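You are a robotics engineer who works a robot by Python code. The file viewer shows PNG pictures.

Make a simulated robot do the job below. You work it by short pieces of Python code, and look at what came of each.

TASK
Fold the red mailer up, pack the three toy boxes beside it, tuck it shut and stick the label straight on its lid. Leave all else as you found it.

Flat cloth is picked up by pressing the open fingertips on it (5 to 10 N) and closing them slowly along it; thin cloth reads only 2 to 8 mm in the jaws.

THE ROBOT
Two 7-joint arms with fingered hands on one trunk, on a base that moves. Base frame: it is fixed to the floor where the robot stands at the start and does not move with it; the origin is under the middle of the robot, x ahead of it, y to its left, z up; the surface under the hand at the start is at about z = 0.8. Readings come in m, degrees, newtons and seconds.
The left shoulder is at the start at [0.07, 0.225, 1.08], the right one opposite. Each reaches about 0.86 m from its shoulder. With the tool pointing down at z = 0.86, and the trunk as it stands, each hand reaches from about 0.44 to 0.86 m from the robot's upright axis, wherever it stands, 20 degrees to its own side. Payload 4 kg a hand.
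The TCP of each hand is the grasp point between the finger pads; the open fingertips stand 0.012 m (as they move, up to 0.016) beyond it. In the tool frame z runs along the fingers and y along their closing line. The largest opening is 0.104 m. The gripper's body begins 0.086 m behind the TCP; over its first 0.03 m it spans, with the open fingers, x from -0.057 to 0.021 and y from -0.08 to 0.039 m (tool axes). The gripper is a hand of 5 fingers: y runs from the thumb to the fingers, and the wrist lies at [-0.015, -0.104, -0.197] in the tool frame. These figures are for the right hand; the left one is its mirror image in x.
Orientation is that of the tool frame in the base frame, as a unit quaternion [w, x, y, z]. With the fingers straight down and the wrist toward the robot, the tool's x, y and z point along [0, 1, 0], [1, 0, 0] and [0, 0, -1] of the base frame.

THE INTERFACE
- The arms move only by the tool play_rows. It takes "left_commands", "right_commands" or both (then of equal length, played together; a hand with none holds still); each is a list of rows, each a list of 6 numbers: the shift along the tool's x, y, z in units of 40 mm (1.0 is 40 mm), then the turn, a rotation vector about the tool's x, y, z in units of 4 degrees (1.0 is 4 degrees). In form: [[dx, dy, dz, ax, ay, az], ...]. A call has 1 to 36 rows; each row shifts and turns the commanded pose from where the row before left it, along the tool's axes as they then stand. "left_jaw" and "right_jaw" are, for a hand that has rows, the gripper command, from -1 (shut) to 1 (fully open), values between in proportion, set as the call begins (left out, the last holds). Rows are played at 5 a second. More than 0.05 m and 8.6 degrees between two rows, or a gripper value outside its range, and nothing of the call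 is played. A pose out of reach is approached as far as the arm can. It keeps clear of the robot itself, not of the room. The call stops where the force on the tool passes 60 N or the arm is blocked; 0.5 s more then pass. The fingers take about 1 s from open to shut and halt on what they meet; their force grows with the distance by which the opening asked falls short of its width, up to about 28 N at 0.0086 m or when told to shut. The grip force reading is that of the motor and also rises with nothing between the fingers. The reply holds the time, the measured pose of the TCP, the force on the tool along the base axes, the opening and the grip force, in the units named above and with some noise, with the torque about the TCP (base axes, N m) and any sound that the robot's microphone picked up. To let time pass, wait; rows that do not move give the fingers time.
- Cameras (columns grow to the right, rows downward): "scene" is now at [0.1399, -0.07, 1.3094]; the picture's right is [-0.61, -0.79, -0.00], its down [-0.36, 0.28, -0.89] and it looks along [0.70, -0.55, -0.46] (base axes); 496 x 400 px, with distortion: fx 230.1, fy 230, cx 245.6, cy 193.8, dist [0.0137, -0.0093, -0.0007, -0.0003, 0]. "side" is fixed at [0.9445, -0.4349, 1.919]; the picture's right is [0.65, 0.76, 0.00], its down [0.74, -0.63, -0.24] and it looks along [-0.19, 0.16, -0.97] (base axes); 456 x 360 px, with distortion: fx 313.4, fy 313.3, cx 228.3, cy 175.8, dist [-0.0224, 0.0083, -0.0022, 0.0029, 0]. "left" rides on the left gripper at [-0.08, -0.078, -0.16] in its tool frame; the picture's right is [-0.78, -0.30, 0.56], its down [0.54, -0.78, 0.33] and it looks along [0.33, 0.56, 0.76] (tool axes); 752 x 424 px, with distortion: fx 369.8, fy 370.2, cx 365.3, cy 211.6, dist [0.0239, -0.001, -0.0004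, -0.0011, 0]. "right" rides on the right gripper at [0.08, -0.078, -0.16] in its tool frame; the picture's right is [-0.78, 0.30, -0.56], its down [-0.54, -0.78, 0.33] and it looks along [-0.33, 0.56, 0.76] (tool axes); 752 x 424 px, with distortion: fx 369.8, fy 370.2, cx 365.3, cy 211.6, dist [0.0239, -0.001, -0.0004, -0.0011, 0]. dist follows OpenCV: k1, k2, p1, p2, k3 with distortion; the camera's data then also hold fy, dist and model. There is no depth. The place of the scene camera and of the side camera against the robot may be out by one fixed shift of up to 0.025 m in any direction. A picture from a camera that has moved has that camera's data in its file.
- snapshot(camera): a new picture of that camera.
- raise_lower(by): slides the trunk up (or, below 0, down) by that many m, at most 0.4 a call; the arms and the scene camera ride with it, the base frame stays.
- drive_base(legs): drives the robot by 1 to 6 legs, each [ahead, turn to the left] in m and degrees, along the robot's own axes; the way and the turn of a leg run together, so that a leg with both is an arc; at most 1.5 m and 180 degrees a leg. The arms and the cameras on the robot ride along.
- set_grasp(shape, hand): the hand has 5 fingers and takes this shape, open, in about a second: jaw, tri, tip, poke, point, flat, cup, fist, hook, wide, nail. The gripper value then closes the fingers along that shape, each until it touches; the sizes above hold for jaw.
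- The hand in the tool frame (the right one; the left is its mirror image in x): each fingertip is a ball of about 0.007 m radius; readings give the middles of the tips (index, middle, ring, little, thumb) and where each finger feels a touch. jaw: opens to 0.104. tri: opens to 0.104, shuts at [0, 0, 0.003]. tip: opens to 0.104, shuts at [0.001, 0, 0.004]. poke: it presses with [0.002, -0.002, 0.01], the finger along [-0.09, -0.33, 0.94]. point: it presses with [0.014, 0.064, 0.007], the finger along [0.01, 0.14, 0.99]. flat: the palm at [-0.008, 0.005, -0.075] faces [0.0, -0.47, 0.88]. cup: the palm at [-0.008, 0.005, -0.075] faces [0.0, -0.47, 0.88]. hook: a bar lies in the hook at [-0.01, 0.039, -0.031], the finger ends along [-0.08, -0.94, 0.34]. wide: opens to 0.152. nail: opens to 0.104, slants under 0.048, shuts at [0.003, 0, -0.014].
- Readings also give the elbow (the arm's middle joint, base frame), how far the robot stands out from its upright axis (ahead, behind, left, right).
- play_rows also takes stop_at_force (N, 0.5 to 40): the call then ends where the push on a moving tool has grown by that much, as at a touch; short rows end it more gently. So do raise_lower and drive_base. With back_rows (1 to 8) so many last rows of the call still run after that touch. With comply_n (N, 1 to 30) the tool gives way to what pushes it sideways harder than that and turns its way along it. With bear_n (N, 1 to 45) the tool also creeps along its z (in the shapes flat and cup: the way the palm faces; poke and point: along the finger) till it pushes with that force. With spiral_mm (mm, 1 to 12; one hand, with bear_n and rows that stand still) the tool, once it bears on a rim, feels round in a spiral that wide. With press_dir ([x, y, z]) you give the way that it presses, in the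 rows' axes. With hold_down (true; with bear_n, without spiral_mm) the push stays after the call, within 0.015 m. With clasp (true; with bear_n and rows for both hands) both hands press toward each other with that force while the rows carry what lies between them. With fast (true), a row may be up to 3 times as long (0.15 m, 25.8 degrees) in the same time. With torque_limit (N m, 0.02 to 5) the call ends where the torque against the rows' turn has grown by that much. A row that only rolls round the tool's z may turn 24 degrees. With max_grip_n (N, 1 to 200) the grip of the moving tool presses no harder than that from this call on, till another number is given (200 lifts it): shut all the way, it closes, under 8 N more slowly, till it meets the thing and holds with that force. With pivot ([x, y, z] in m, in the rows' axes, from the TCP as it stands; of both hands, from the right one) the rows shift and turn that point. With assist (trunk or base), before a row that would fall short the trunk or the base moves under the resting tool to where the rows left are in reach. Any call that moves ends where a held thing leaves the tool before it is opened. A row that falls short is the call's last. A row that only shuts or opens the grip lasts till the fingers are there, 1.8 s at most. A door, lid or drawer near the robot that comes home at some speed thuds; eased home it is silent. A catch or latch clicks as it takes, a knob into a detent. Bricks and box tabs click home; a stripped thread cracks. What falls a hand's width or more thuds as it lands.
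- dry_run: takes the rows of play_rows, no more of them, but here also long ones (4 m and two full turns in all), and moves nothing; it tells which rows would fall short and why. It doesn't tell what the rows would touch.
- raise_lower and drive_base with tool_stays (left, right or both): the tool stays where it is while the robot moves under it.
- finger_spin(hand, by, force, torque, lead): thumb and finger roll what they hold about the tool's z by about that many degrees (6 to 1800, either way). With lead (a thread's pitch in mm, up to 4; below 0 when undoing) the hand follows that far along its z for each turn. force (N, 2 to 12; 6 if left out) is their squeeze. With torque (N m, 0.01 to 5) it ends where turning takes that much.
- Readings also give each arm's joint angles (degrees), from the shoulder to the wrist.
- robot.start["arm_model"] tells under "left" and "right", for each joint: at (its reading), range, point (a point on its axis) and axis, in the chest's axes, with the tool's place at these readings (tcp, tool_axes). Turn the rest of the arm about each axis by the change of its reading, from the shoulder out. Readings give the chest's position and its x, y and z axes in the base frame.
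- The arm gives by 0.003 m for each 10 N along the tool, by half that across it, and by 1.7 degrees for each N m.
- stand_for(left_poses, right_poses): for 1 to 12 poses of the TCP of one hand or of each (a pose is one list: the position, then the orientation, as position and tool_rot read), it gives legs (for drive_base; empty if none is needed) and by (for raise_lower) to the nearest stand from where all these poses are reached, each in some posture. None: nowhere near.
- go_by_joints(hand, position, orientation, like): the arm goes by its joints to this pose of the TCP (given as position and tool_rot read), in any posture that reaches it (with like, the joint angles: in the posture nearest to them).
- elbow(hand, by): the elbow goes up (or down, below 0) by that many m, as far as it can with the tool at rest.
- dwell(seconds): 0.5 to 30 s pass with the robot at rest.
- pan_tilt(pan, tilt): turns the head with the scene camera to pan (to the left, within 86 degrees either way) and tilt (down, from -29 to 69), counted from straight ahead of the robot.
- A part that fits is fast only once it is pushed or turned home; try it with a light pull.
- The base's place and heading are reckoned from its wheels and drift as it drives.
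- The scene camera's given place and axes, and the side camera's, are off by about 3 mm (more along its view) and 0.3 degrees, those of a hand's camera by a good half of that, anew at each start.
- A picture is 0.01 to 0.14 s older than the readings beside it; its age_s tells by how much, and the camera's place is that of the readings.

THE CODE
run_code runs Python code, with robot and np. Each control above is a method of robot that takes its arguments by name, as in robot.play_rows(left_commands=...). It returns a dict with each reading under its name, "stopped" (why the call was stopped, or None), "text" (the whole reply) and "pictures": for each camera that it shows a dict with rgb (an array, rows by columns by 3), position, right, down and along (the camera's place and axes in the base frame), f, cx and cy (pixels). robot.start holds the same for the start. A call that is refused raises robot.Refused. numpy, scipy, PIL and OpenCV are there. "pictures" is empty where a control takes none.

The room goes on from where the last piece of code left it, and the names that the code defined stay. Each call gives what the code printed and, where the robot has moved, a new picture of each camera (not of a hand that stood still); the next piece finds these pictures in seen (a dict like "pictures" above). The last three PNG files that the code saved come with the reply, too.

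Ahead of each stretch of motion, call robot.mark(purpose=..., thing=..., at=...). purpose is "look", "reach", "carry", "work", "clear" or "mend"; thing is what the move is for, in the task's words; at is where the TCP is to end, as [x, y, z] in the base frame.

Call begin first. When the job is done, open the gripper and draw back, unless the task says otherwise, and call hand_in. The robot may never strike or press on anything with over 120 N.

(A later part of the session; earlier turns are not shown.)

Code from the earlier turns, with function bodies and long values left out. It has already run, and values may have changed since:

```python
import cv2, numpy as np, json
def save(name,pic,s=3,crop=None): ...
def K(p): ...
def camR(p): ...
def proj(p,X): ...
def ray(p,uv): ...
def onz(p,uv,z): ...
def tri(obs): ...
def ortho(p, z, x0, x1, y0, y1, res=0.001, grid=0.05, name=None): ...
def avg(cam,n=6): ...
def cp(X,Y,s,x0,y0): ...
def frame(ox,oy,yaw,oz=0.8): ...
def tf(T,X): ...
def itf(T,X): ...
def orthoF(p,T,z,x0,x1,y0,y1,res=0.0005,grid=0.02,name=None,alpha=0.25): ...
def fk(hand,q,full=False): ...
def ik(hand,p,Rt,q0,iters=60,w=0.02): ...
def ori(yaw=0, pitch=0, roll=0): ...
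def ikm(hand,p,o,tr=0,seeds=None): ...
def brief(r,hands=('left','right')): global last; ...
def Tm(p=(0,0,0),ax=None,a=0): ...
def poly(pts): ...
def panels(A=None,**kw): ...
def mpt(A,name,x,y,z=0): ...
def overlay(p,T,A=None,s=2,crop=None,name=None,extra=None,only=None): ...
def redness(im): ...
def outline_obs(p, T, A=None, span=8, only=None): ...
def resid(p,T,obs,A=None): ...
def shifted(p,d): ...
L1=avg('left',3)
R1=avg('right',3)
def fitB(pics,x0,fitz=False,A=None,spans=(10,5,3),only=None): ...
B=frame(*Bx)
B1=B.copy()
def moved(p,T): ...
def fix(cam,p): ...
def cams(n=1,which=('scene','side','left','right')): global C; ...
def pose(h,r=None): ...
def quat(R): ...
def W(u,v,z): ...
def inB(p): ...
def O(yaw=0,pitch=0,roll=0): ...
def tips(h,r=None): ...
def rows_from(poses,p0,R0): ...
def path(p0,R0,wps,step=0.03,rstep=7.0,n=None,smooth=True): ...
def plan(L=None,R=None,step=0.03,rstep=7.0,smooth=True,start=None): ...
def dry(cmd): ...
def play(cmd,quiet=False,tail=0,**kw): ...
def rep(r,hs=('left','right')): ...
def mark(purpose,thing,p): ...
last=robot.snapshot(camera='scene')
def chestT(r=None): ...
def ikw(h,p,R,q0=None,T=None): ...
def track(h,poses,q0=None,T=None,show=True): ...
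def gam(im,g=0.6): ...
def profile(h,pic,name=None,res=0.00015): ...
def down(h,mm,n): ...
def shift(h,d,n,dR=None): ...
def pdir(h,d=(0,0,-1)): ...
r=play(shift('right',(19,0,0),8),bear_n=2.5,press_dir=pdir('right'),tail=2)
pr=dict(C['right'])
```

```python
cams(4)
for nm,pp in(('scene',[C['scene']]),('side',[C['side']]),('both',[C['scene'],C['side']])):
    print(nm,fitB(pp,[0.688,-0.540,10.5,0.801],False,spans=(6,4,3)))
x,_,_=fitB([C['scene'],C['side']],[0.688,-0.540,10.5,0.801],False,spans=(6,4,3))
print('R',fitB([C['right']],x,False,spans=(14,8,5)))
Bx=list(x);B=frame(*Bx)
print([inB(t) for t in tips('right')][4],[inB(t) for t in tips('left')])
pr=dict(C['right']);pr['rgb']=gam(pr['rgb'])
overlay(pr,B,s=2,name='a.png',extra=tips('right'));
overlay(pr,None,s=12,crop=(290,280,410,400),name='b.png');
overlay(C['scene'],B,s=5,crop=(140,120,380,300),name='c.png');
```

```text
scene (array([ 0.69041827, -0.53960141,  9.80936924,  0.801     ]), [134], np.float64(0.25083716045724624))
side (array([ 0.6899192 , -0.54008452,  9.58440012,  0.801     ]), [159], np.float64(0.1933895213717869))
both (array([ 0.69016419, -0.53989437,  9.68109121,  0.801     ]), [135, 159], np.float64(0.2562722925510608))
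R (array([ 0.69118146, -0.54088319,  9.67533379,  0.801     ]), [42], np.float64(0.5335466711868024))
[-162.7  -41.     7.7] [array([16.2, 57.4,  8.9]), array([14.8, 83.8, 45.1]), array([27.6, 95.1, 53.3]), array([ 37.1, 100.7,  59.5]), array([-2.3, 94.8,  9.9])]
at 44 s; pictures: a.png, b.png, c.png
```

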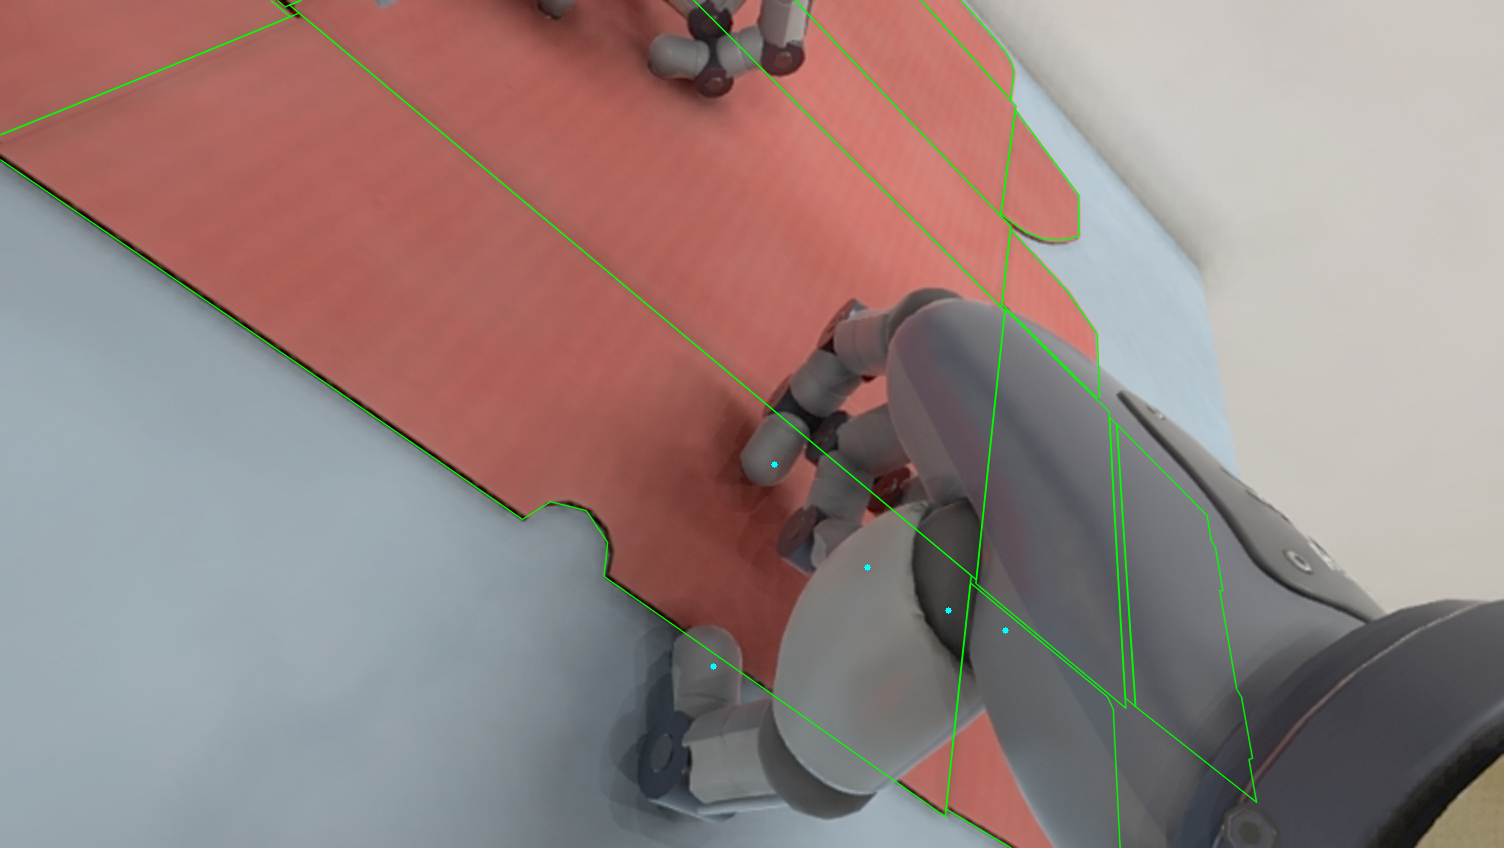

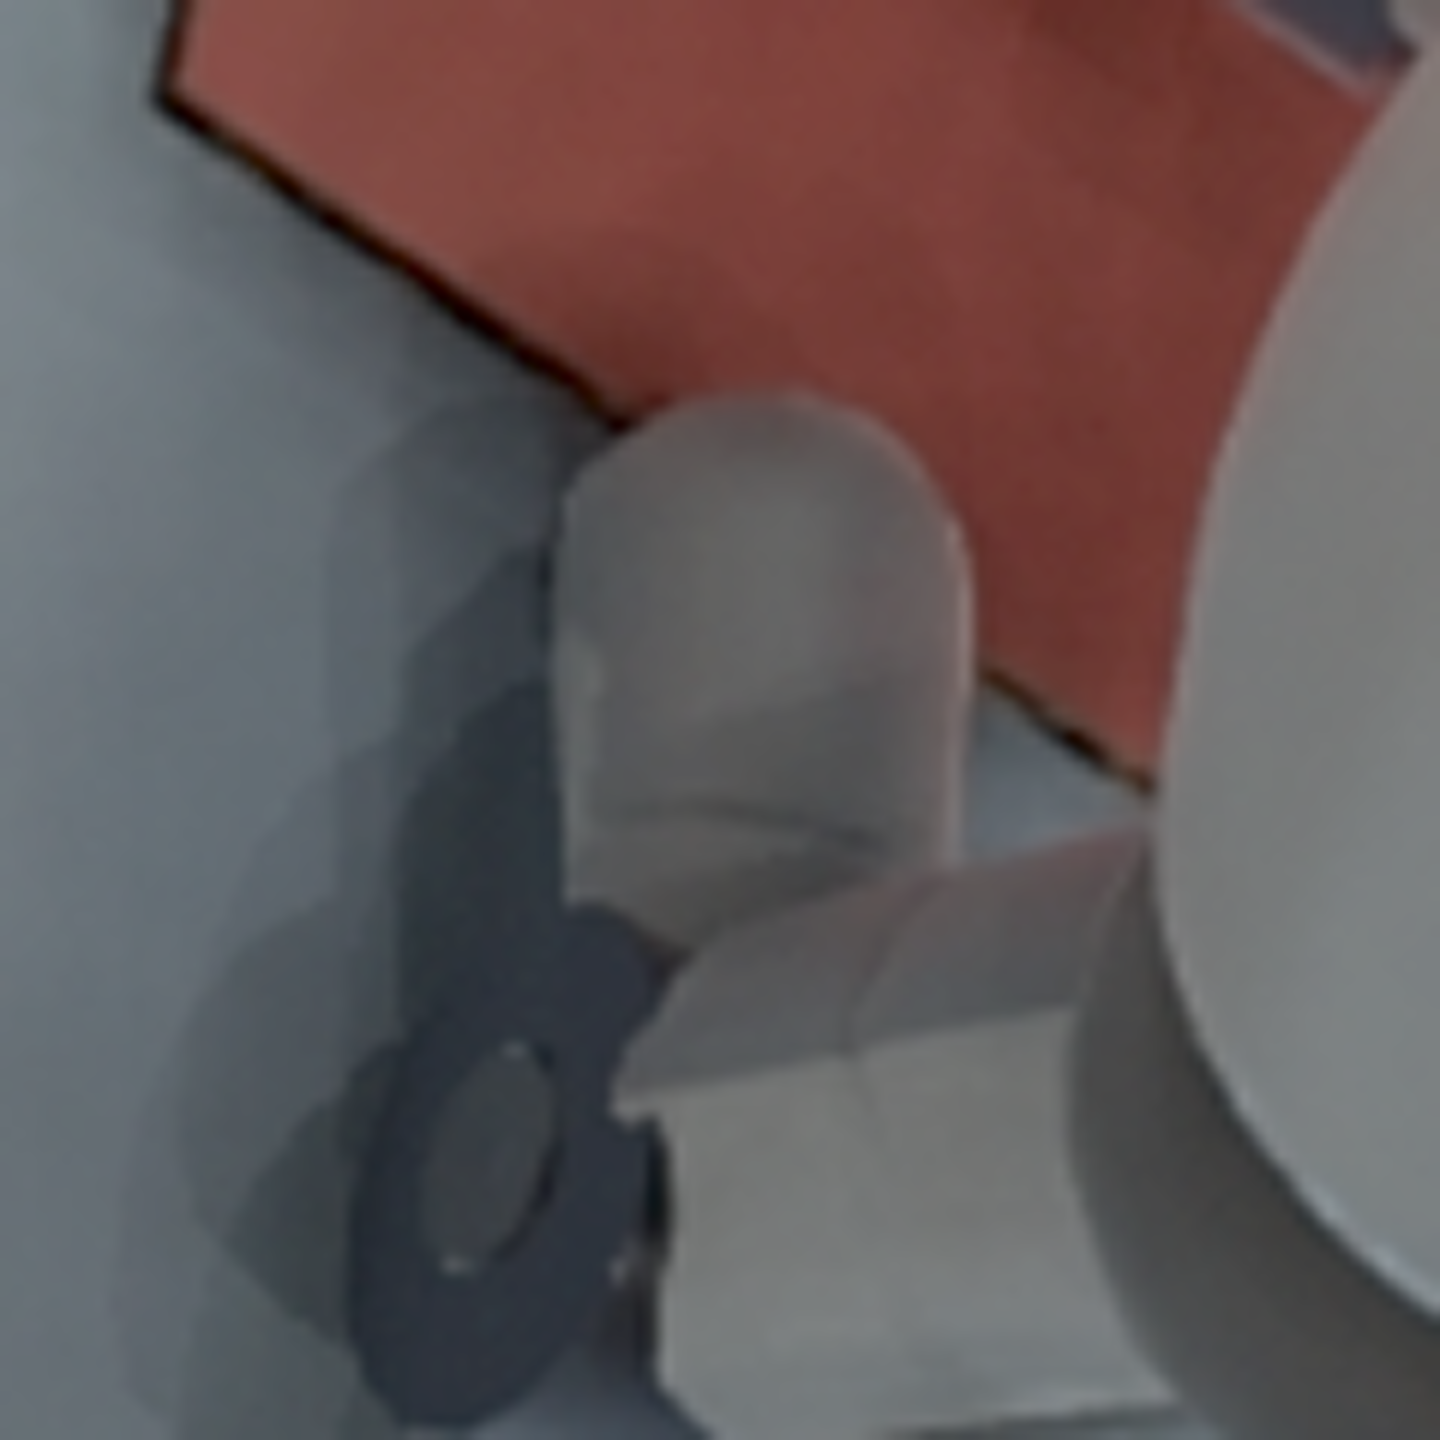

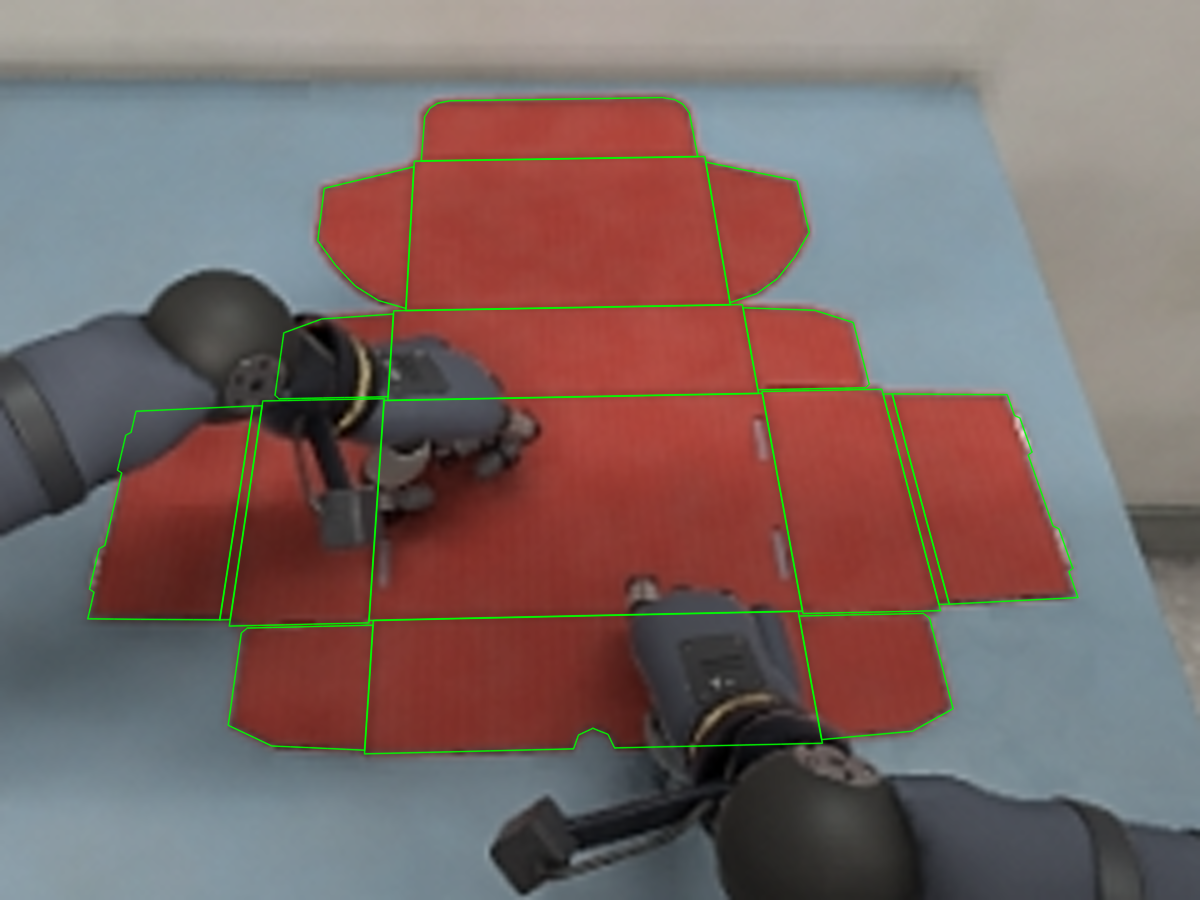

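```python
def touch(h,r=None):
    r=r or last; return r.get(h+'_touch')
mark('work','red mailer front wall',pose('right')[0]+[0.003,0,0.006])
p,R=pose('right')
ps=[(p+B[:3,:3]@np.array([du,0,dz])/1000,R) for du,dz in[(1,0.3),(1.8,1.2),(2.4,2.5),(3,4),(3.6,6)]]
r=play({'right_commands':rows_from(ps,p,R)},tail=2); print(r['right_fingertips'])
cams(2)
pr=dict(C['right']);pr['rgb']=gam(pr['rgb'])
overlay(pr,B,s=2,name='a.png',extra=tips('right'));
print(fitB([C['scene'],C['side']],Bx,False,spans=(4,3)))
```

```text
t 45.7 stopped: None base [0.1768, -0.6, 8.3] chest z 1.2385
  > left_mean force: [0.45, 0.8, 6.55]
  > left_still pressing with: 6
  > left_touch: [[-0.0056, 0.0237, -0.0058], -, -, -, [0.0012, -0.022, -0.0062]]
  > right_mean force: [-0.44, -0.02, -0.32]
  > right joints allow a turn about the tool's z of: [80.0, -90.0]
  right tcp [-129.5  -38.4    1.4] F [0.1 0.3 0.3] w 0.041 g 0.0 idx [-103.6  -34.4   17.5] thumb [-159.  -41.   12.] q [ 23  33 -75 122 -11 -80  73] elb [-336. -368.  172.]
[[0.0012, 0.0279, -0.0127], [-0.0091, -0.0045, -0.0467], [-0.0252, -0.0077, -0.0551], [-0.0357, -0.0079, -0.0609], [0.0007, -0.0281, -0.0142]]
(array([ 0.69153518, -0.53972384, 10.074913  ,  0.801     ]), [134, 159], np.float64(0.2675785966274147))
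at 46 s; pictures: scene, right, left, side, a.png
```

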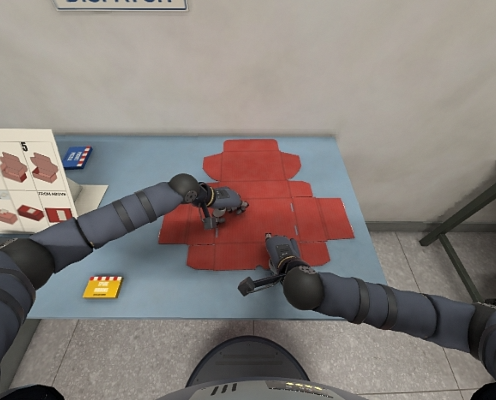

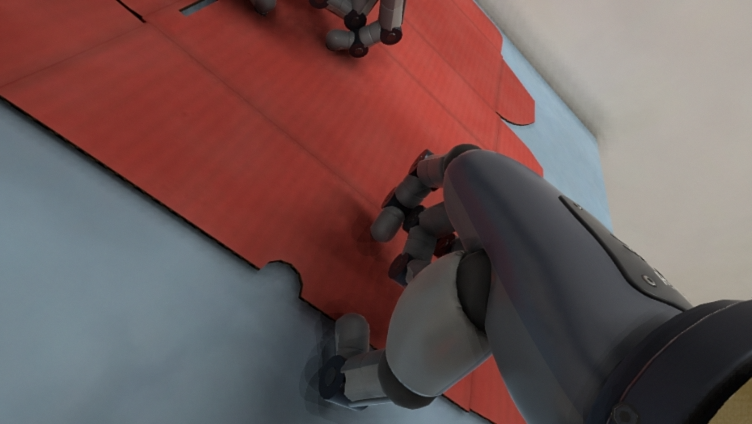

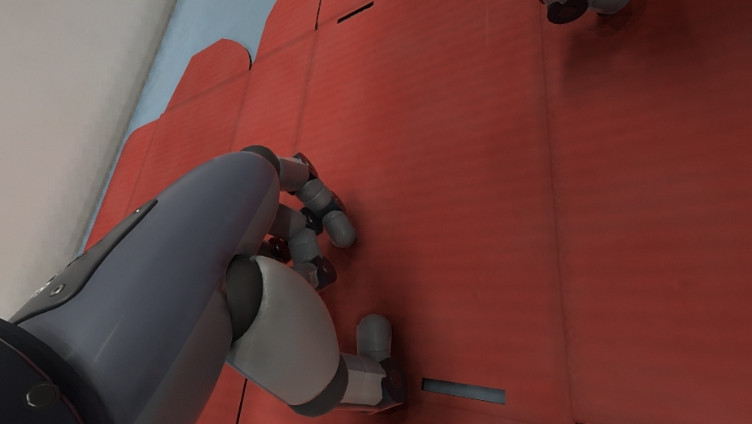

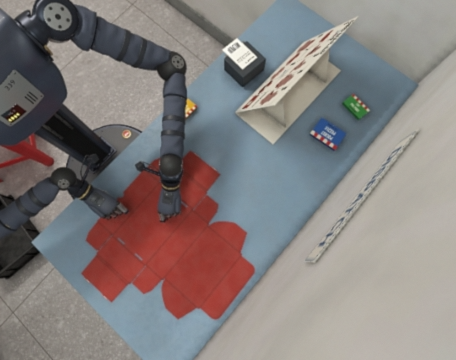

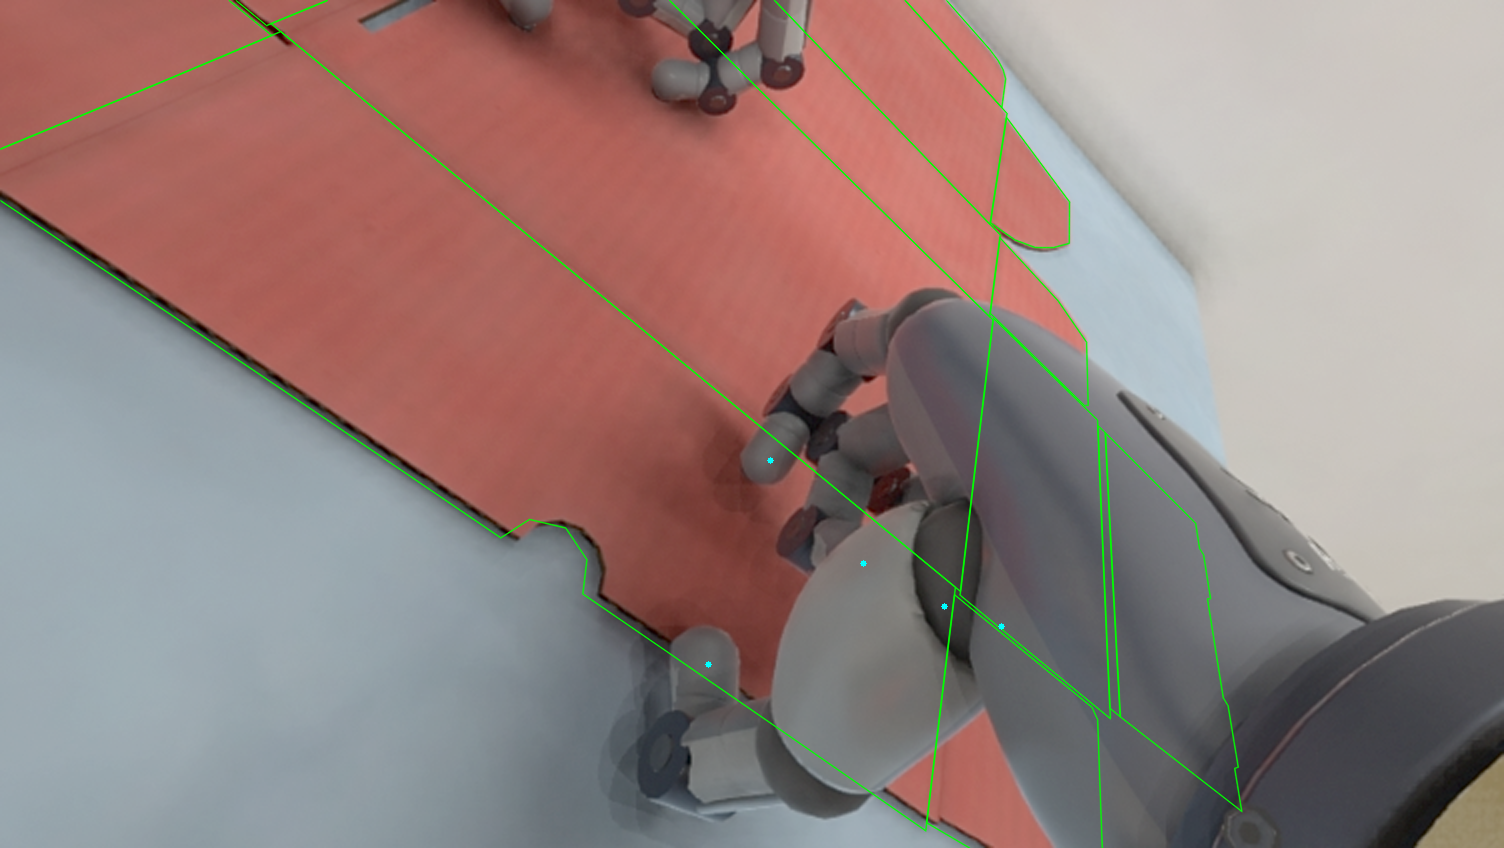

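```python
x,_,_=fitB([C['scene'],C['side']],Bx,False,spans=(4,3)); Bx=list(x); B=frame(*Bx)
# table edges from the earlier hand pictures, in the table-aligned frame B1
for nm,p,pts in(('R1',R1,[(309,15),(190,172),(100,285),(0,398)]),('L1',L1,[(542,39),(660,150),(751,232)])):
    print(nm,[ (itf(B1,onz(p,uv,0.8))*1000).round(1)[:2].tolist() for uv in pts])
orthoF(R1,B1,-0.001,-0.32,0.2,-0.42,-0.1,0.0005,0.02,'a.png')
orthoF(C['scene'],B1,-0.001,-0.34,0.45,-0.42,0.6,0.001,0.05,'b.png')
Bg=B1@Tm((-195,-230,0))
IDX=np.array([0.0012,0.0279,-0.0127])
def tip_pose(T,pt,R,off):
    R=T[:3,:3]@R; return (tf(T,np.array(pt,float)/1000)-R@off,R)
def lid_arc(T,th,r,v,gap=9,pitch=-30):
    t=np.radians(th); return tip_pose(T,(79+r*np.cos(t)+gap*np.sin(t),v,1+r*np.sin(t)-gap*np.cos(t)),ori(0,pitch,10),IDX)
ps=[tip_pose(Bg,(315,-134,-12),ori(0,-30,10),IDX)]+[lid_arc(Bg,t,208,-134) for t in (0,20,40,60,80,100,115,130)]
track('right',ps,(70,20,-50,30,70,-40,-20))
track('left',[(tf(T,[0.008,0.246,0.005]),T[:3,:3]@ori(-25)) for T in (B,B1@Tm((-100,-115,0)),Bg)]);
```

```text
R1 [[402.9, -338.9], [19.4, -347.0], [-133.7, -348.4], [-237.6, -344.5]]
L1 [[412.9, -337.2], [144.7, -338.3], [16.5, -340.1]]
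[  66. -367.   -9.] [ 55  37 -56  41  74 -70  -3] 0.0 0.0 elb [-226. -389.  289.]
[  38. -366.   -5.] [ 51  44 -57  54  75 -70   3] 0.0 0.0 elb [-257. -419.  288.]
[  28. -366.   66.] [ 55  51 -59  67  79 -75  11] 0.0 0.0 elb [-272. -450.  322.]
[  -5. -364.  130.] [ 60  61 -62  81  83 -79  18] 0.0 0.0 elb [-303. -482.  358.]
[ -58. -362.  179.] [ 63  72 -64  96  88 -81  23] 0.0 0.0 elb [-349. -508.  391.]
[-125. -360.  207.] [ 62  84 -62 111  93 -80  27] 0.0 0.0 elb [-409. -524.  421.]
[-197. -356.  210.] [ 56  98 -61 124  97 -73  27] 0.0 0.0 elb [-478. -526.  460.]
[-250. -354.  196.] [ 52 108 -65 132  97 -63  25] 0.0 0.0 elb [-523. -514.  498.]
[-297. -352.  169.] [ 48 116 -73 138  93 -53  23] 0.0 0.0 elb [-552. -499.  526.]
[  8. 246.   5.] [ 32  53 -57 103  40 -46  27] 0.0 0.0 elb [-310.  504.  264.]
[-96. 136.   5.] [ 22  45 -60 121  17 -62  43] 0.0 0.0 elb [-328.  471.  214.]
[-195.   25.    5.] [ 13  26 -68 126  -5 -79  48] 0.0 0.0 elb [-360.  381.  143.]
at 46 s; pictures: a.png, b.png
```

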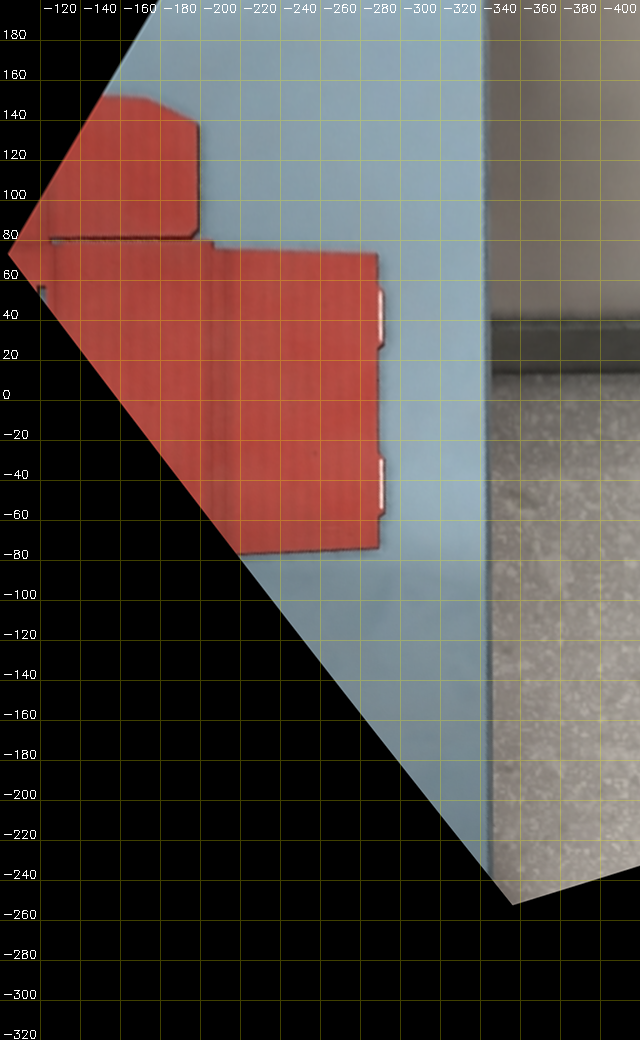

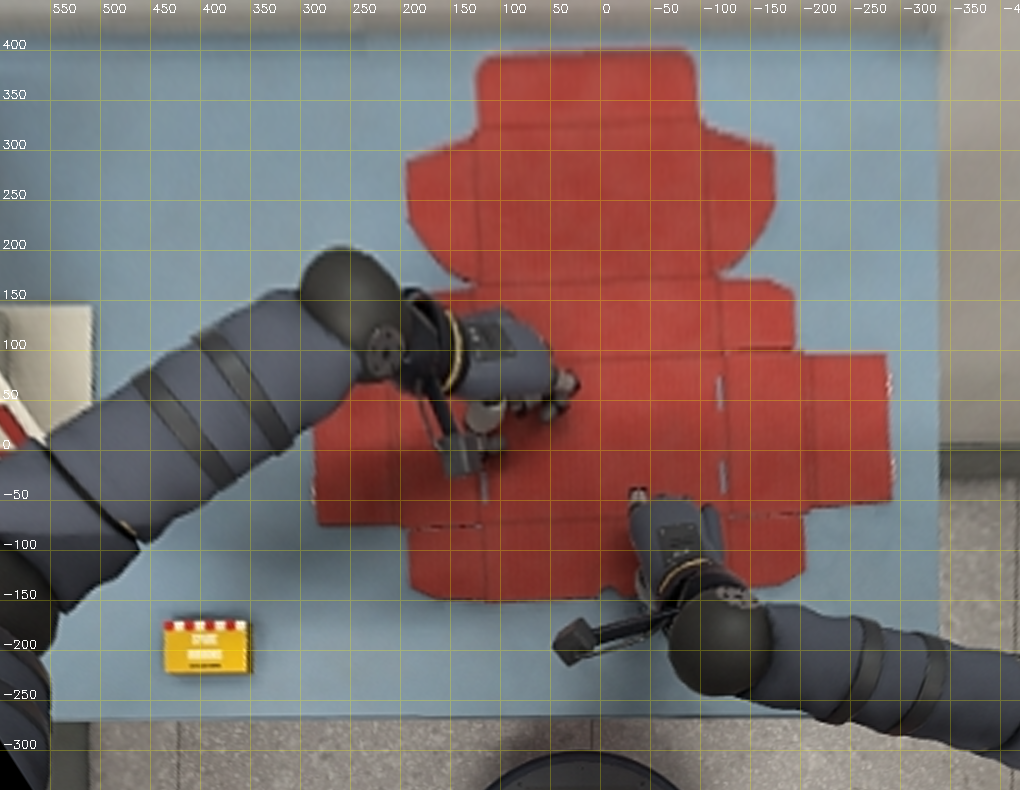

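```python
Bg=B1@Tm((-182,-232,0))
wait=tip_pose(Bg,(322,-136,45),ori(0,-30,10),IDX)
mark('mend','red mailer',W(8,246,8))
pl,Rl=pose('left'); pr_,Rr=pose('right')
L=[(pl+[0,0,0.03],Rl),(W(12,170,45),O(-40)),(W(8,246,24),O(-25))]
R=[(pr_+[0,0,0.04],Rr),(W(-40,-200,90),O(4,-10,4)),wait]
cmd=plan(L=L,R=R,step=0.035)
r=dry(cmd)
if 'fall short' not in r['text']:
    # first lift off, then open on the way
    c1={k:v[:3] for k,v in cmd.items()}; c2={k:v[3:] for k,v in cmd.items()}
    play(c1); r=play(c2,left_jaw=0.75,right_jaw=-0.15); print(r['left_fingertips'],r['right_fingertips'])
```

```text
dry 13 : every row is in reach
left fingertips at the last pose, as now bent (base frame): [[0.68, -0.304, 0.836], [0.654, -0.287, 0.87], [0.654, -0.271, 0.879], [0.657, -0.26, 0.885], [0.629, -0.292, 0.837]]
right fingertips at the last pose, as now bent (base frame): [[0.872, -0.886, 0.845], [0.864, -0.905, 0.888], [0.867, -0.922, 0.894], [0.871, -0.933, 0.897], [0.825, -0.898, 0.874]]
t 46.8 stopped: None base [0.1768, -0.6, 8.2] chest z 1.2388
  > left joints allow a turn about the tool's z of: [160.0, -120.0]
  > right joints allow a turn about the tool's z of: [60.0, -260.0]
  left tcp [ 8.4 80.3 30.5] F [0.2 0.7 0. ] w 0.0361 g 0.0 idx [20.  57.9 44. ] thumb [ -6.8 101.4  44.3] q [ 46  35 -67  96  57 -51  -4] elb [-225.  422.  249.]
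  right tcp [-114.9  -69.5   67.8] F [-0.6 -0.3 -0.9] w 0.041 g 0.1 idx [-87.5 -65.9  81.2] thumb [-143.2  -71.9   81.4] q [ 29  38 -66 131   8 -87  66] elb [-314. -390.  207.]
t 49.7 stopped: None base [0.1768, -0.6, 8.2] chest z 1.2371
  > left joints allow a turn about the tool's z of: [190.0, -150.0]
  > right joints allow a turn about the tool's z of: [70.0, -20.0]
  left tcp [  7.7 246.   22.1] F [ 0.5 -0.1  0.4] w 0.0921 g 0.1 idx [ 55.3 223.8  18.7] thumb [-41.9 268.9  19.6] q [ 34  55 -58 105  41 -49  28] elb [-306.  510.  276.]
  right tcp [  86.4 -371.7   45.5] F [ 0.3  0.6 -0.4] w 0.0432 g 0.1 idx [ 118.  -370.6   41.9] thumb [  68.3 -374.6   72.6] q [ 59  36 -50  41  70 -78  -3] elb [-210. -385.  307.]
[[-0.0001, 0.0525, 0.0031], [0.009, -0.004, -0.047], [0.0245, -0.0078, -0.0559], [0.0354, -0.0082, -0.0614], [-0.0001, -0.0546, 0.0028]] [[0.0017, 0.0292, -0.0125], [-0.0091, -0.0045, -0.0467], [-0.0252, -0.0077, -0.0551], [-0.0357, -0.0079, -0.0609], [0.0012, -0.0293, -0.0145]]
at 50 s; pictures: scene, right, left, side
```

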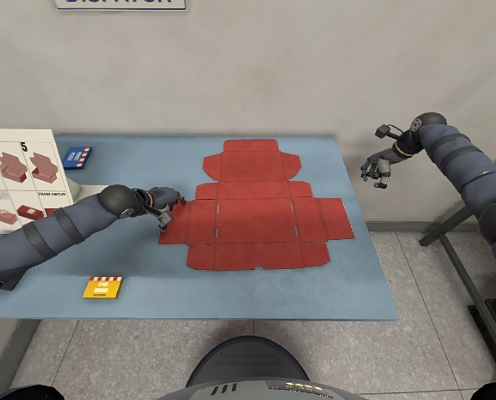

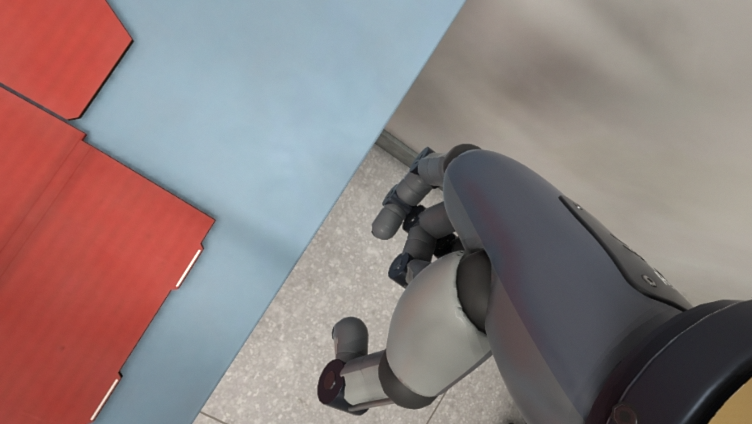

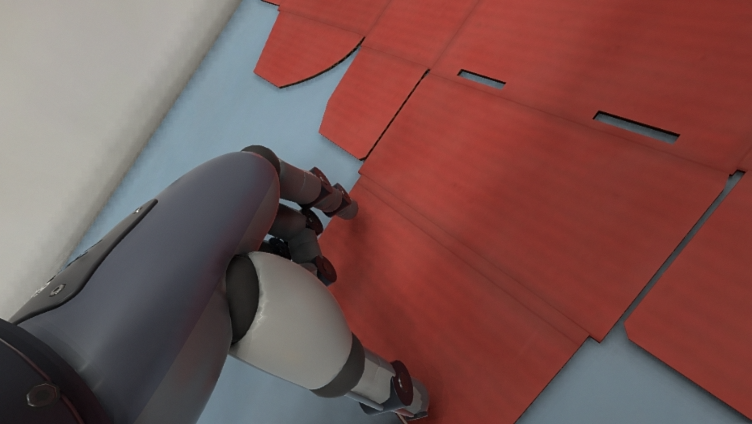

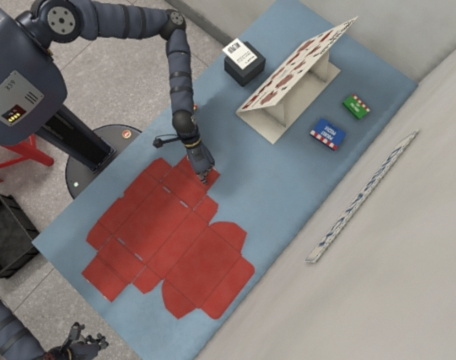

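```python
def T_of(p,R):
    T=np.eye(4);T[:3,:3]=R;T[:3,3]=p;return T
def drag_pose(h,Tfrom,Tto):
    p,R=pose(h); T=Tto@np.linalg.inv(Tfrom)@T_of(p,R); T[2,3]=p[2]; return T[:3,3],T[:3,:3]
def refit(A=None,only=None,guess=None,which=('scene','side'),spans=(6,4,3),n=2):
    global B,Bx
    cams(n); x,cnt,sd=fitB([C[c] for c in which],guess if guess is not None else Bx,False,A,spans,only)
    Bx=list(x);B=frame(*Bx); print('blank',np.round(x,4),cnt,round(sd,2),'in table frame',(itf(B1,B[:3,3])*1000).round(1),round(x[2]-7.75,2))
def xyyaw(T): return [T[0,3],T[1,3],np.degrees(np.arctan2(T[1,0],T[0,0])),0.801]
mark('work','red mailer',tf(Bg,[0.008,0.246,0.01]))
r=play(down('left',9,3),bear_n=6,tail=3)
p0,R0_=pose('left'); pe,Re=drag_pose('left',B,Bg)
full=path(p0,R0_,[(pe,Re)],n=26)
r=play({'left_commands':rows_from(full[:6],p0,R0_)},bear_n=6,hold_down=True)
p1,R1_=pose('left'); G=T_of(p1,R1_)@np.linalg.inv(T_of(p0,R0_))@B; print('expected',xyyaw(G))
refit(guess=xyyaw(G)); print(inB(tips('left')[0]),inB(tips('left')[4]))
```

```text
t 51.4 stopped: None base [0.1768, -0.6, 8.3] chest z 1.2385
  > left_mean force: [-1.81, 0.96, 7.79]
  > left_touch: [[-0.0018, 0.0553, 0.0091], -, -, -, [0.0004, -0.0547, 0.0104]]
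  > right_mean force: [-0.09, -0.2, 0.15]
  > left joints allow a turn about the tool's z of: [180.0, -100.0]
  left tcp [  9.  245.   11.9] F [-1.7  1.2  5.6] w 0.0895 g 0.0 idx [ 56.5 222.8   8.8] thumb [-40.5 268.1   9.1] q [ 33  54 -58 104  40 -47  28] elb [-307.  507.  267.]
t 53.1 stopped: None base [0.1768, -0.6, 8.3] chest z 1.2386
  > left_still pressing with: 6
  > left_touch: [[-0.0005, 0.0445, 0.0132], -, -, -, [-0.0006, -0.0462, 0.0131]]
  > left joints allow a turn about the tool's z of: [210.0, -110.0]
  left tcp [-32.5 193.2  13.6] F [ 0.7  3.4 11.3] w 0.0899 g 4.7 idx [  3.6 177.8   6.3] thumb [-67.1 212.8   9.3] q [ 29  50 -58 113  29 -55  37] elb [-314.  494.  245.]
expected [np.float64(0.6584157072281471), np.float64(-0.59814575818361), np.float64(9.752723853414334), 0.801]
blank [ 0.6845 -0.579  12.8667  0.801 ] [74, 62] 0.46 in table frame [ -3.4 -39.4   0. ] 5.12
[ 27.9 214.2   6.3] [-41.  252.5   9.3]
at 53 s; pictures: scene, left, side
```

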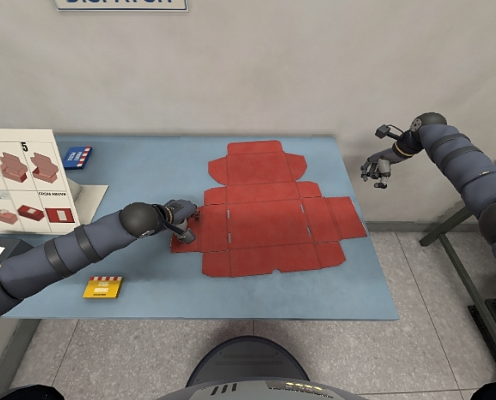

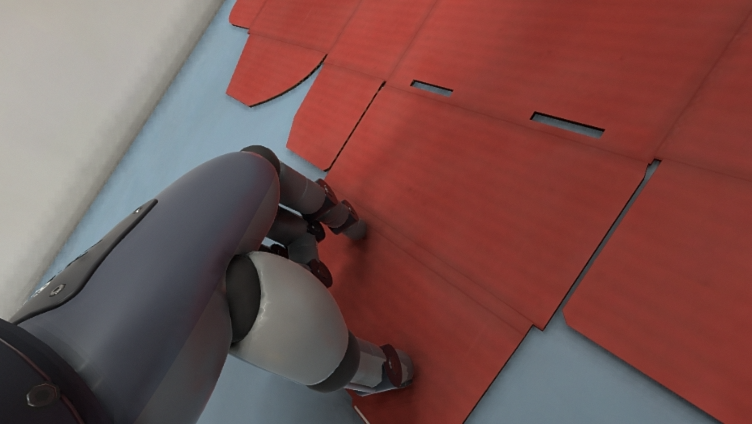

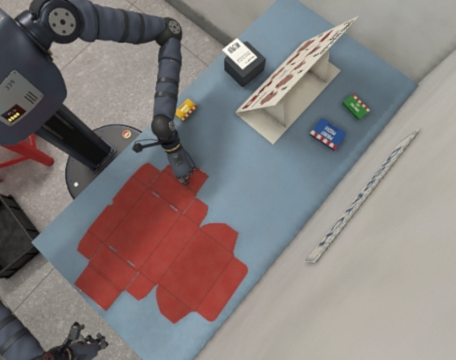

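```python
refit(spans=(10,8,6,4,3)); refit(spans=(6,4,3))
print(last['left_fingertips'])
print(inB(tips('left')[0]),inB(tips('left')[4]))
overlay(C['scene'],B,s=5,crop=(140,120,390,300),name='a.png');
pl=dict(C['left']);pl['rgb']=gam(pl['rgb'])
overlay(pl,B,s=2,name='b.png',extra=tips('left'));
```

```text
blank [ 0.6859 -0.5771 13.4956  0.801 ] [174, 181] 0.26 in table frame [ -1.7 -37.7   0. ] 5.75
blank [ 0.6859 -0.5771 13.4971  0.801 ] [175, 181] 0.26 in table frame [ -1.7 -37.7   0. ] 5.75
[[0.0015, 0.0392, 0.0074], [0.0091, -0.0036, -0.0532], [0.0253, -0.0062, -0.0628], [0.0355, -0.0069, -0.0666], [0.0029, -0.0396, 0.0042]]
[ 28.4 212.4   6.3] [-40.  251.5   9.3]
at 53 s; pictures: a.png, b.png
```

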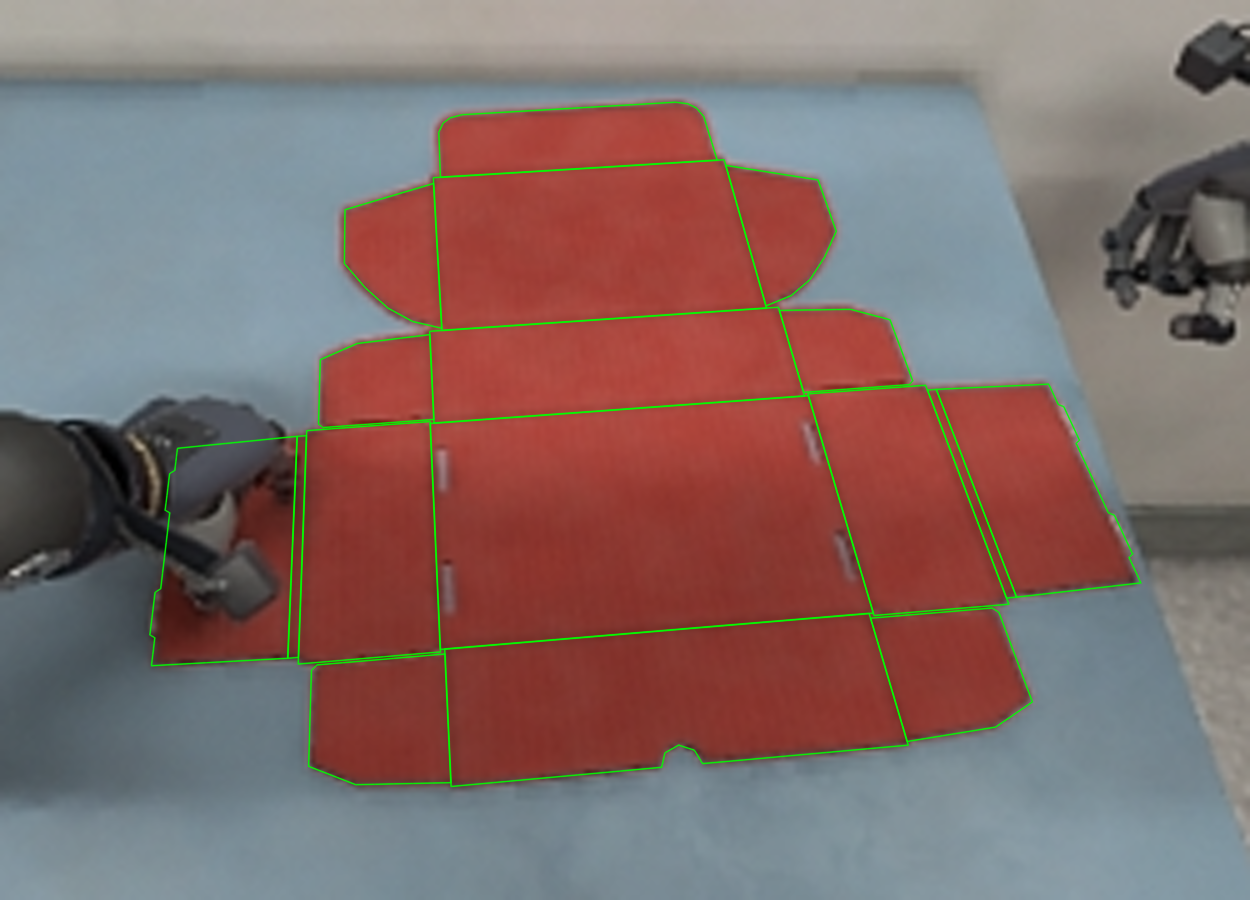

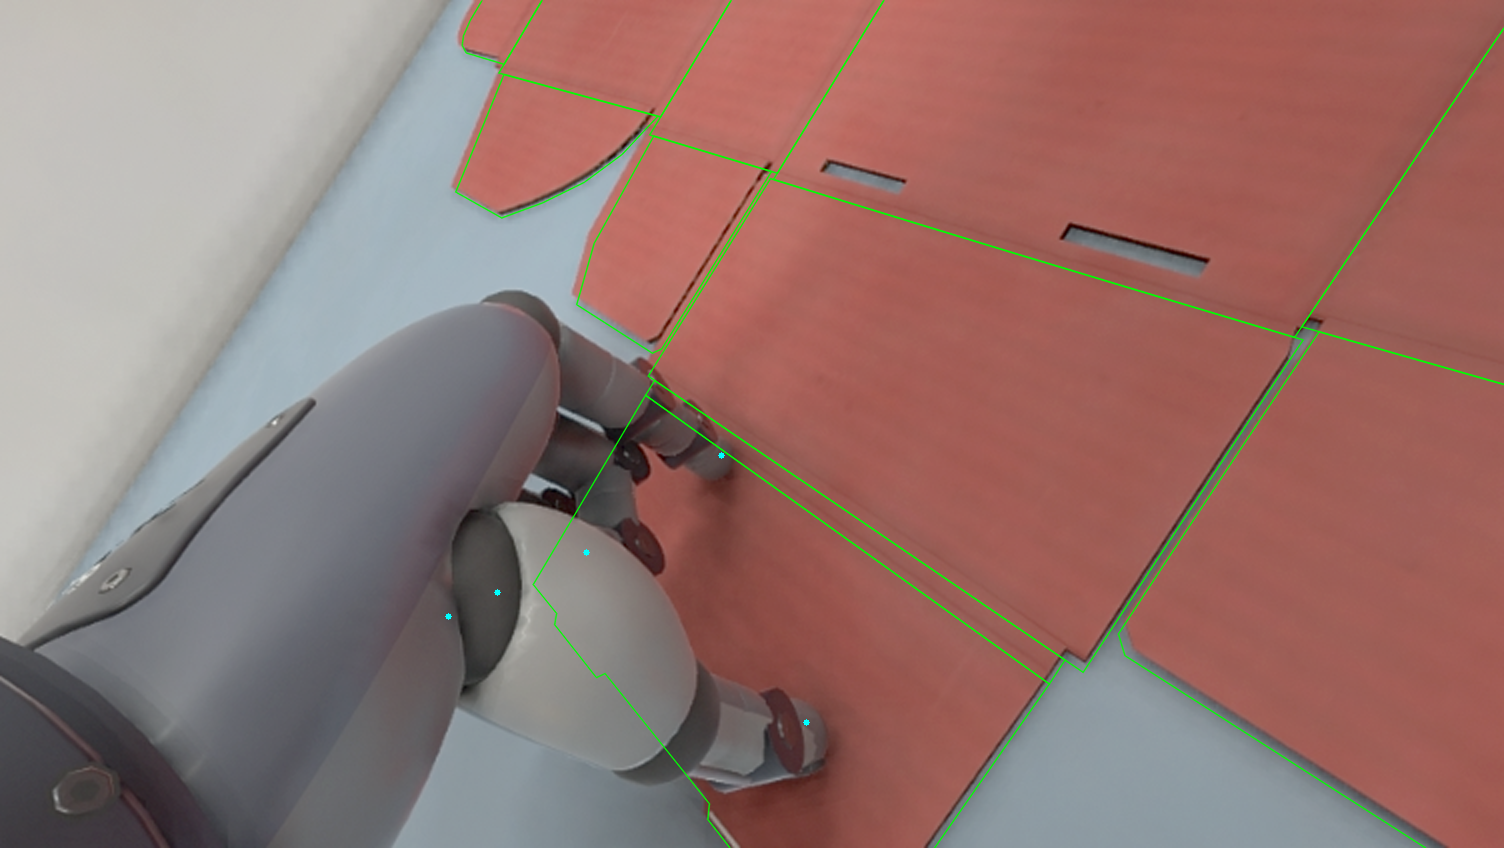

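```python
hp=(W(-38,183,22),O(-90,0,8))
mark('mend','red mailer',hp[0])
pl,Rl=pose('left')
cmd=plan(L=[(pl+[0,0,0.022],Rl),hp],step=0.012,rstep=8)
r=dry(cmd)
if 'fall short' not in r['text']:
    play({k:v[:2] for k,v in cmd.items()}); play({k:v[2:] for k,v in cmd.items()},left_jaw=1.0)
    r=robot.set_grasp(shape='wide',hand='left'); rep(r,['left']); print(r['left_fingertips']); print([inB(t).tolist() for t in tips('left')])
```

```text
dry 10 : every row is in reach
left fingertips at the last pose, as now bent (base frame): [[0.613, -0.446, 0.811], [0.603, -0.404, 0.872], [0.617, -0.397, 0.883], [0.627, -0.395, 0.889], [0.596, -0.368, 0.814]]
t 54.1 stopped: stopped in row 2 (left hand): the held thing left the tool; the commanded pose is now the measured one base [0.1768, -0.6, 8.2] chest z 1.2383
  > left joints allow a turn about the tool's z of: [210.0, -80.0]
  > stopped in row 2 (left hand): the held thing left the tool; the commanded pose is now the measured one
  left tcp [ -9.  229.5  22.3] F [ 0.8 -1.   0.4] w 0.0945 g 0.0 idx [ 36.  203.4  17.7] thumb [-55.8 255.2  20.2] q [ 29  51 -57 114  30 -56  37] elb [-269.  547.  251.]
t 56.2 stopped: None base [0.1768, -0.6, 8.3] chest z 1.2374
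  > left_touch: [[-0.0007, 0.0567, 0.0084], -, -, -, [-0.0007, -0.0606, 0.0078]]
  > left joints allow a turn about the tool's z of: [190.0, -170.0]
  left tcp [-41.6 182.9  10. ] F [0.9 0.9 2.2] w 0.0964 g 0.1 idx [-40.6 125.5   7.4] thumb [-41.7 242.4   8.9] q [ 45  50 -74 105  76 -44 -42] elb [-223.  538.  279.]
t 57.2 stopped: None base [0.1768, -0.6, 8.2] chest z 1.2374
  left tcp [-42.8 184.    9. ] F [ 1.1 -0.8 -0.2] w 0.1508 g 0.2 idx [-50.4 101.9  22.6] thumb [-45.3 266.7  22.5] q [ 44  50 -74 105  76 -44 -42] elb [-226.  539.  280.]
[[-0.0067, 0.082, -0.0144], [0.0118, 0.0772, -0.01], [0.0279, 0.0732, -0.0116], [0.0472, 0.0682, -0.0276], [0.0, -0.0827, -0.0137]]
[[-50.4, 101.9, 22.6], [-31.6, 106.9, 20.5], [-15.9, 111.1, 24.1], [1.2, 116.3, 42.5], [-45.3, 266.7, 22.5]]
at 57 s; pictures: scene, left, side
```

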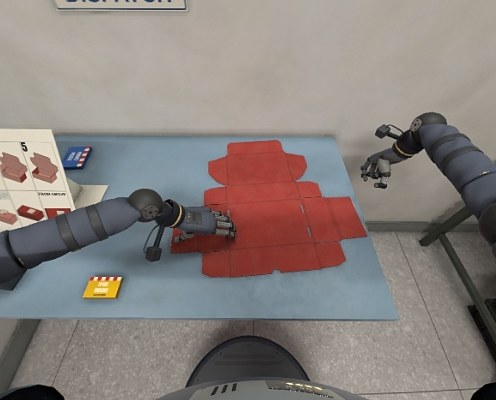

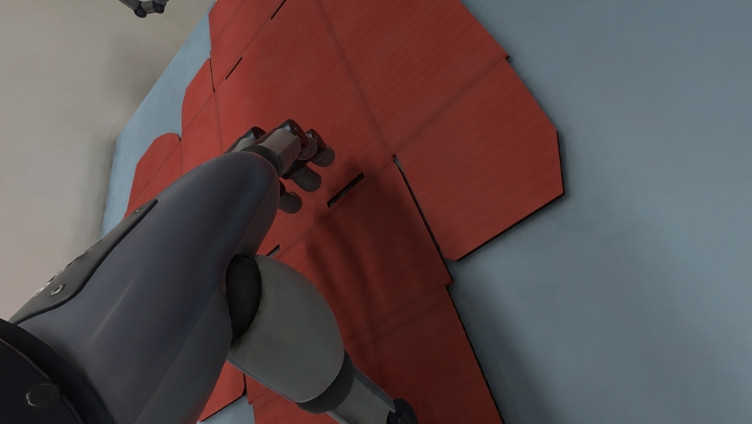

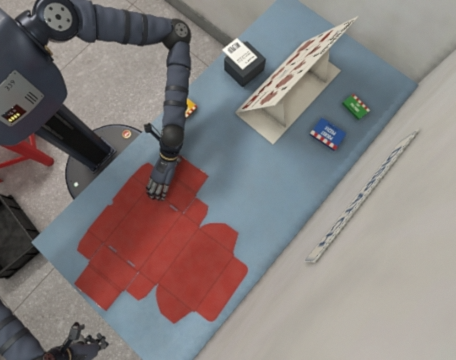

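```python
refit(spans=(6,4,3))
mark('work','red mailer',tf(Bg,[-0.043,0.184,0.0]))
r=play(down('left',12,3),bear_n=6,press_dir=pdir('left'),tail=3); print(r['left_fingertips'])
if not r['stopped']:
    p0,R0_=pose('left'); pe,Re=drag_pose('left',B,Bg)
    full=path(p0,R0_,[(pe,Re)],n=24)
    r=play({'left_commands':rows_from(full[:7],p0,R0_)},bear_n=6,press_dir=pdir('left'),hold_down=True); print(r['left_fingertips'])
    p1,R1_=pose('left'); G=T_of(p1,R1_)@np.linalg.inv(T_of(p0,R0_))@B; print('expected',np.round(xyyaw(G),4))
    refit(guess=xyyaw(G),spans=(12,10,8,6,4,3)); print(inB(tips('left')[0]),inB(tips('left')[4]))
```

```text
blank [ 0.6858 -0.5773 13.5198  0.801 ] [168, 182] 0.26 in table frame [ -1.8 -37.9   0. ] 5.77
t 58.5 stopped: None base [0.1768, -0.6, 8.3] chest z 1.2374
  > left_mean force: [0.25, 1.69, 7.75]
  > left_touch: [[-0.0076, 0.0828, -0.009], [0.0073, 0.0878, -0.0073], -, -, [0.0, -0.0844, -0.0087]]
  > right_mean force: [0.2, -0.04, 0.08]
  > left joints allow a turn about the tool's z of: [190.0, -170.0]
  left tcp [-41.5 183.5  -6.9] F [0.4 0.4 6.5] w 0.1515 g 0.0 idx [-48.7 100.7   6.6] thumb [-44.4 267.7   7.3] q [ 43  49 -74 103  76 -42 -44] elb [-222.  533.  273.]
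[[-0.0064, 0.0828, -0.0139], [0.0108, 0.0841, -0.0142], [0.0276, 0.0842, -0.0174], [0.0461, 0.0785, -0.0381], [-0.0001, -0.0841, -0.0148]]
t 60.3 stopped: None base [0.1768, -0.6, 8.2] chest z 1.2374
  > left_still pressing with: 6
  > left_touch: [[-0.0072, 0.0821, -0.0086], [0.0084, 0.0872, -0.0062], -, -, [0.0045, -0.084, -0.0084]]
  > left joints allow a turn about the tool's z of: [210.0, -150.0]
  left tcp [-92.6 134.5  -5.9] F [1.8 1.7 4.1] w 0.1516 g 0.1 idx [-101.7   52.7    8.2] thumb [-93.6 217.7   8.1] q [ 40  45 -76 110  61 -44 -30] elb [-225.  519.  250.]
[[-0.0061, 0.0821, -0.0143], [0.0112, 0.0831, -0.0128], [0.0276, 0.0842, -0.0174], [0.0461, 0.0785, -0.0381], [-0.0004, -0.083, -0.0149]]
expected [ 0.6431 -0.639  12.0015  0.801 ]
blank [ 0.6271 -0.6768 15.2127  0.801 ] [133, 127] 0.53 in table frame [ -73.4 -128.6    0. ] 7.46
[-17.4 136.3   8.2] [ -4.3 301.    8.1]
at 60 s; pictures: scene, left, side
```

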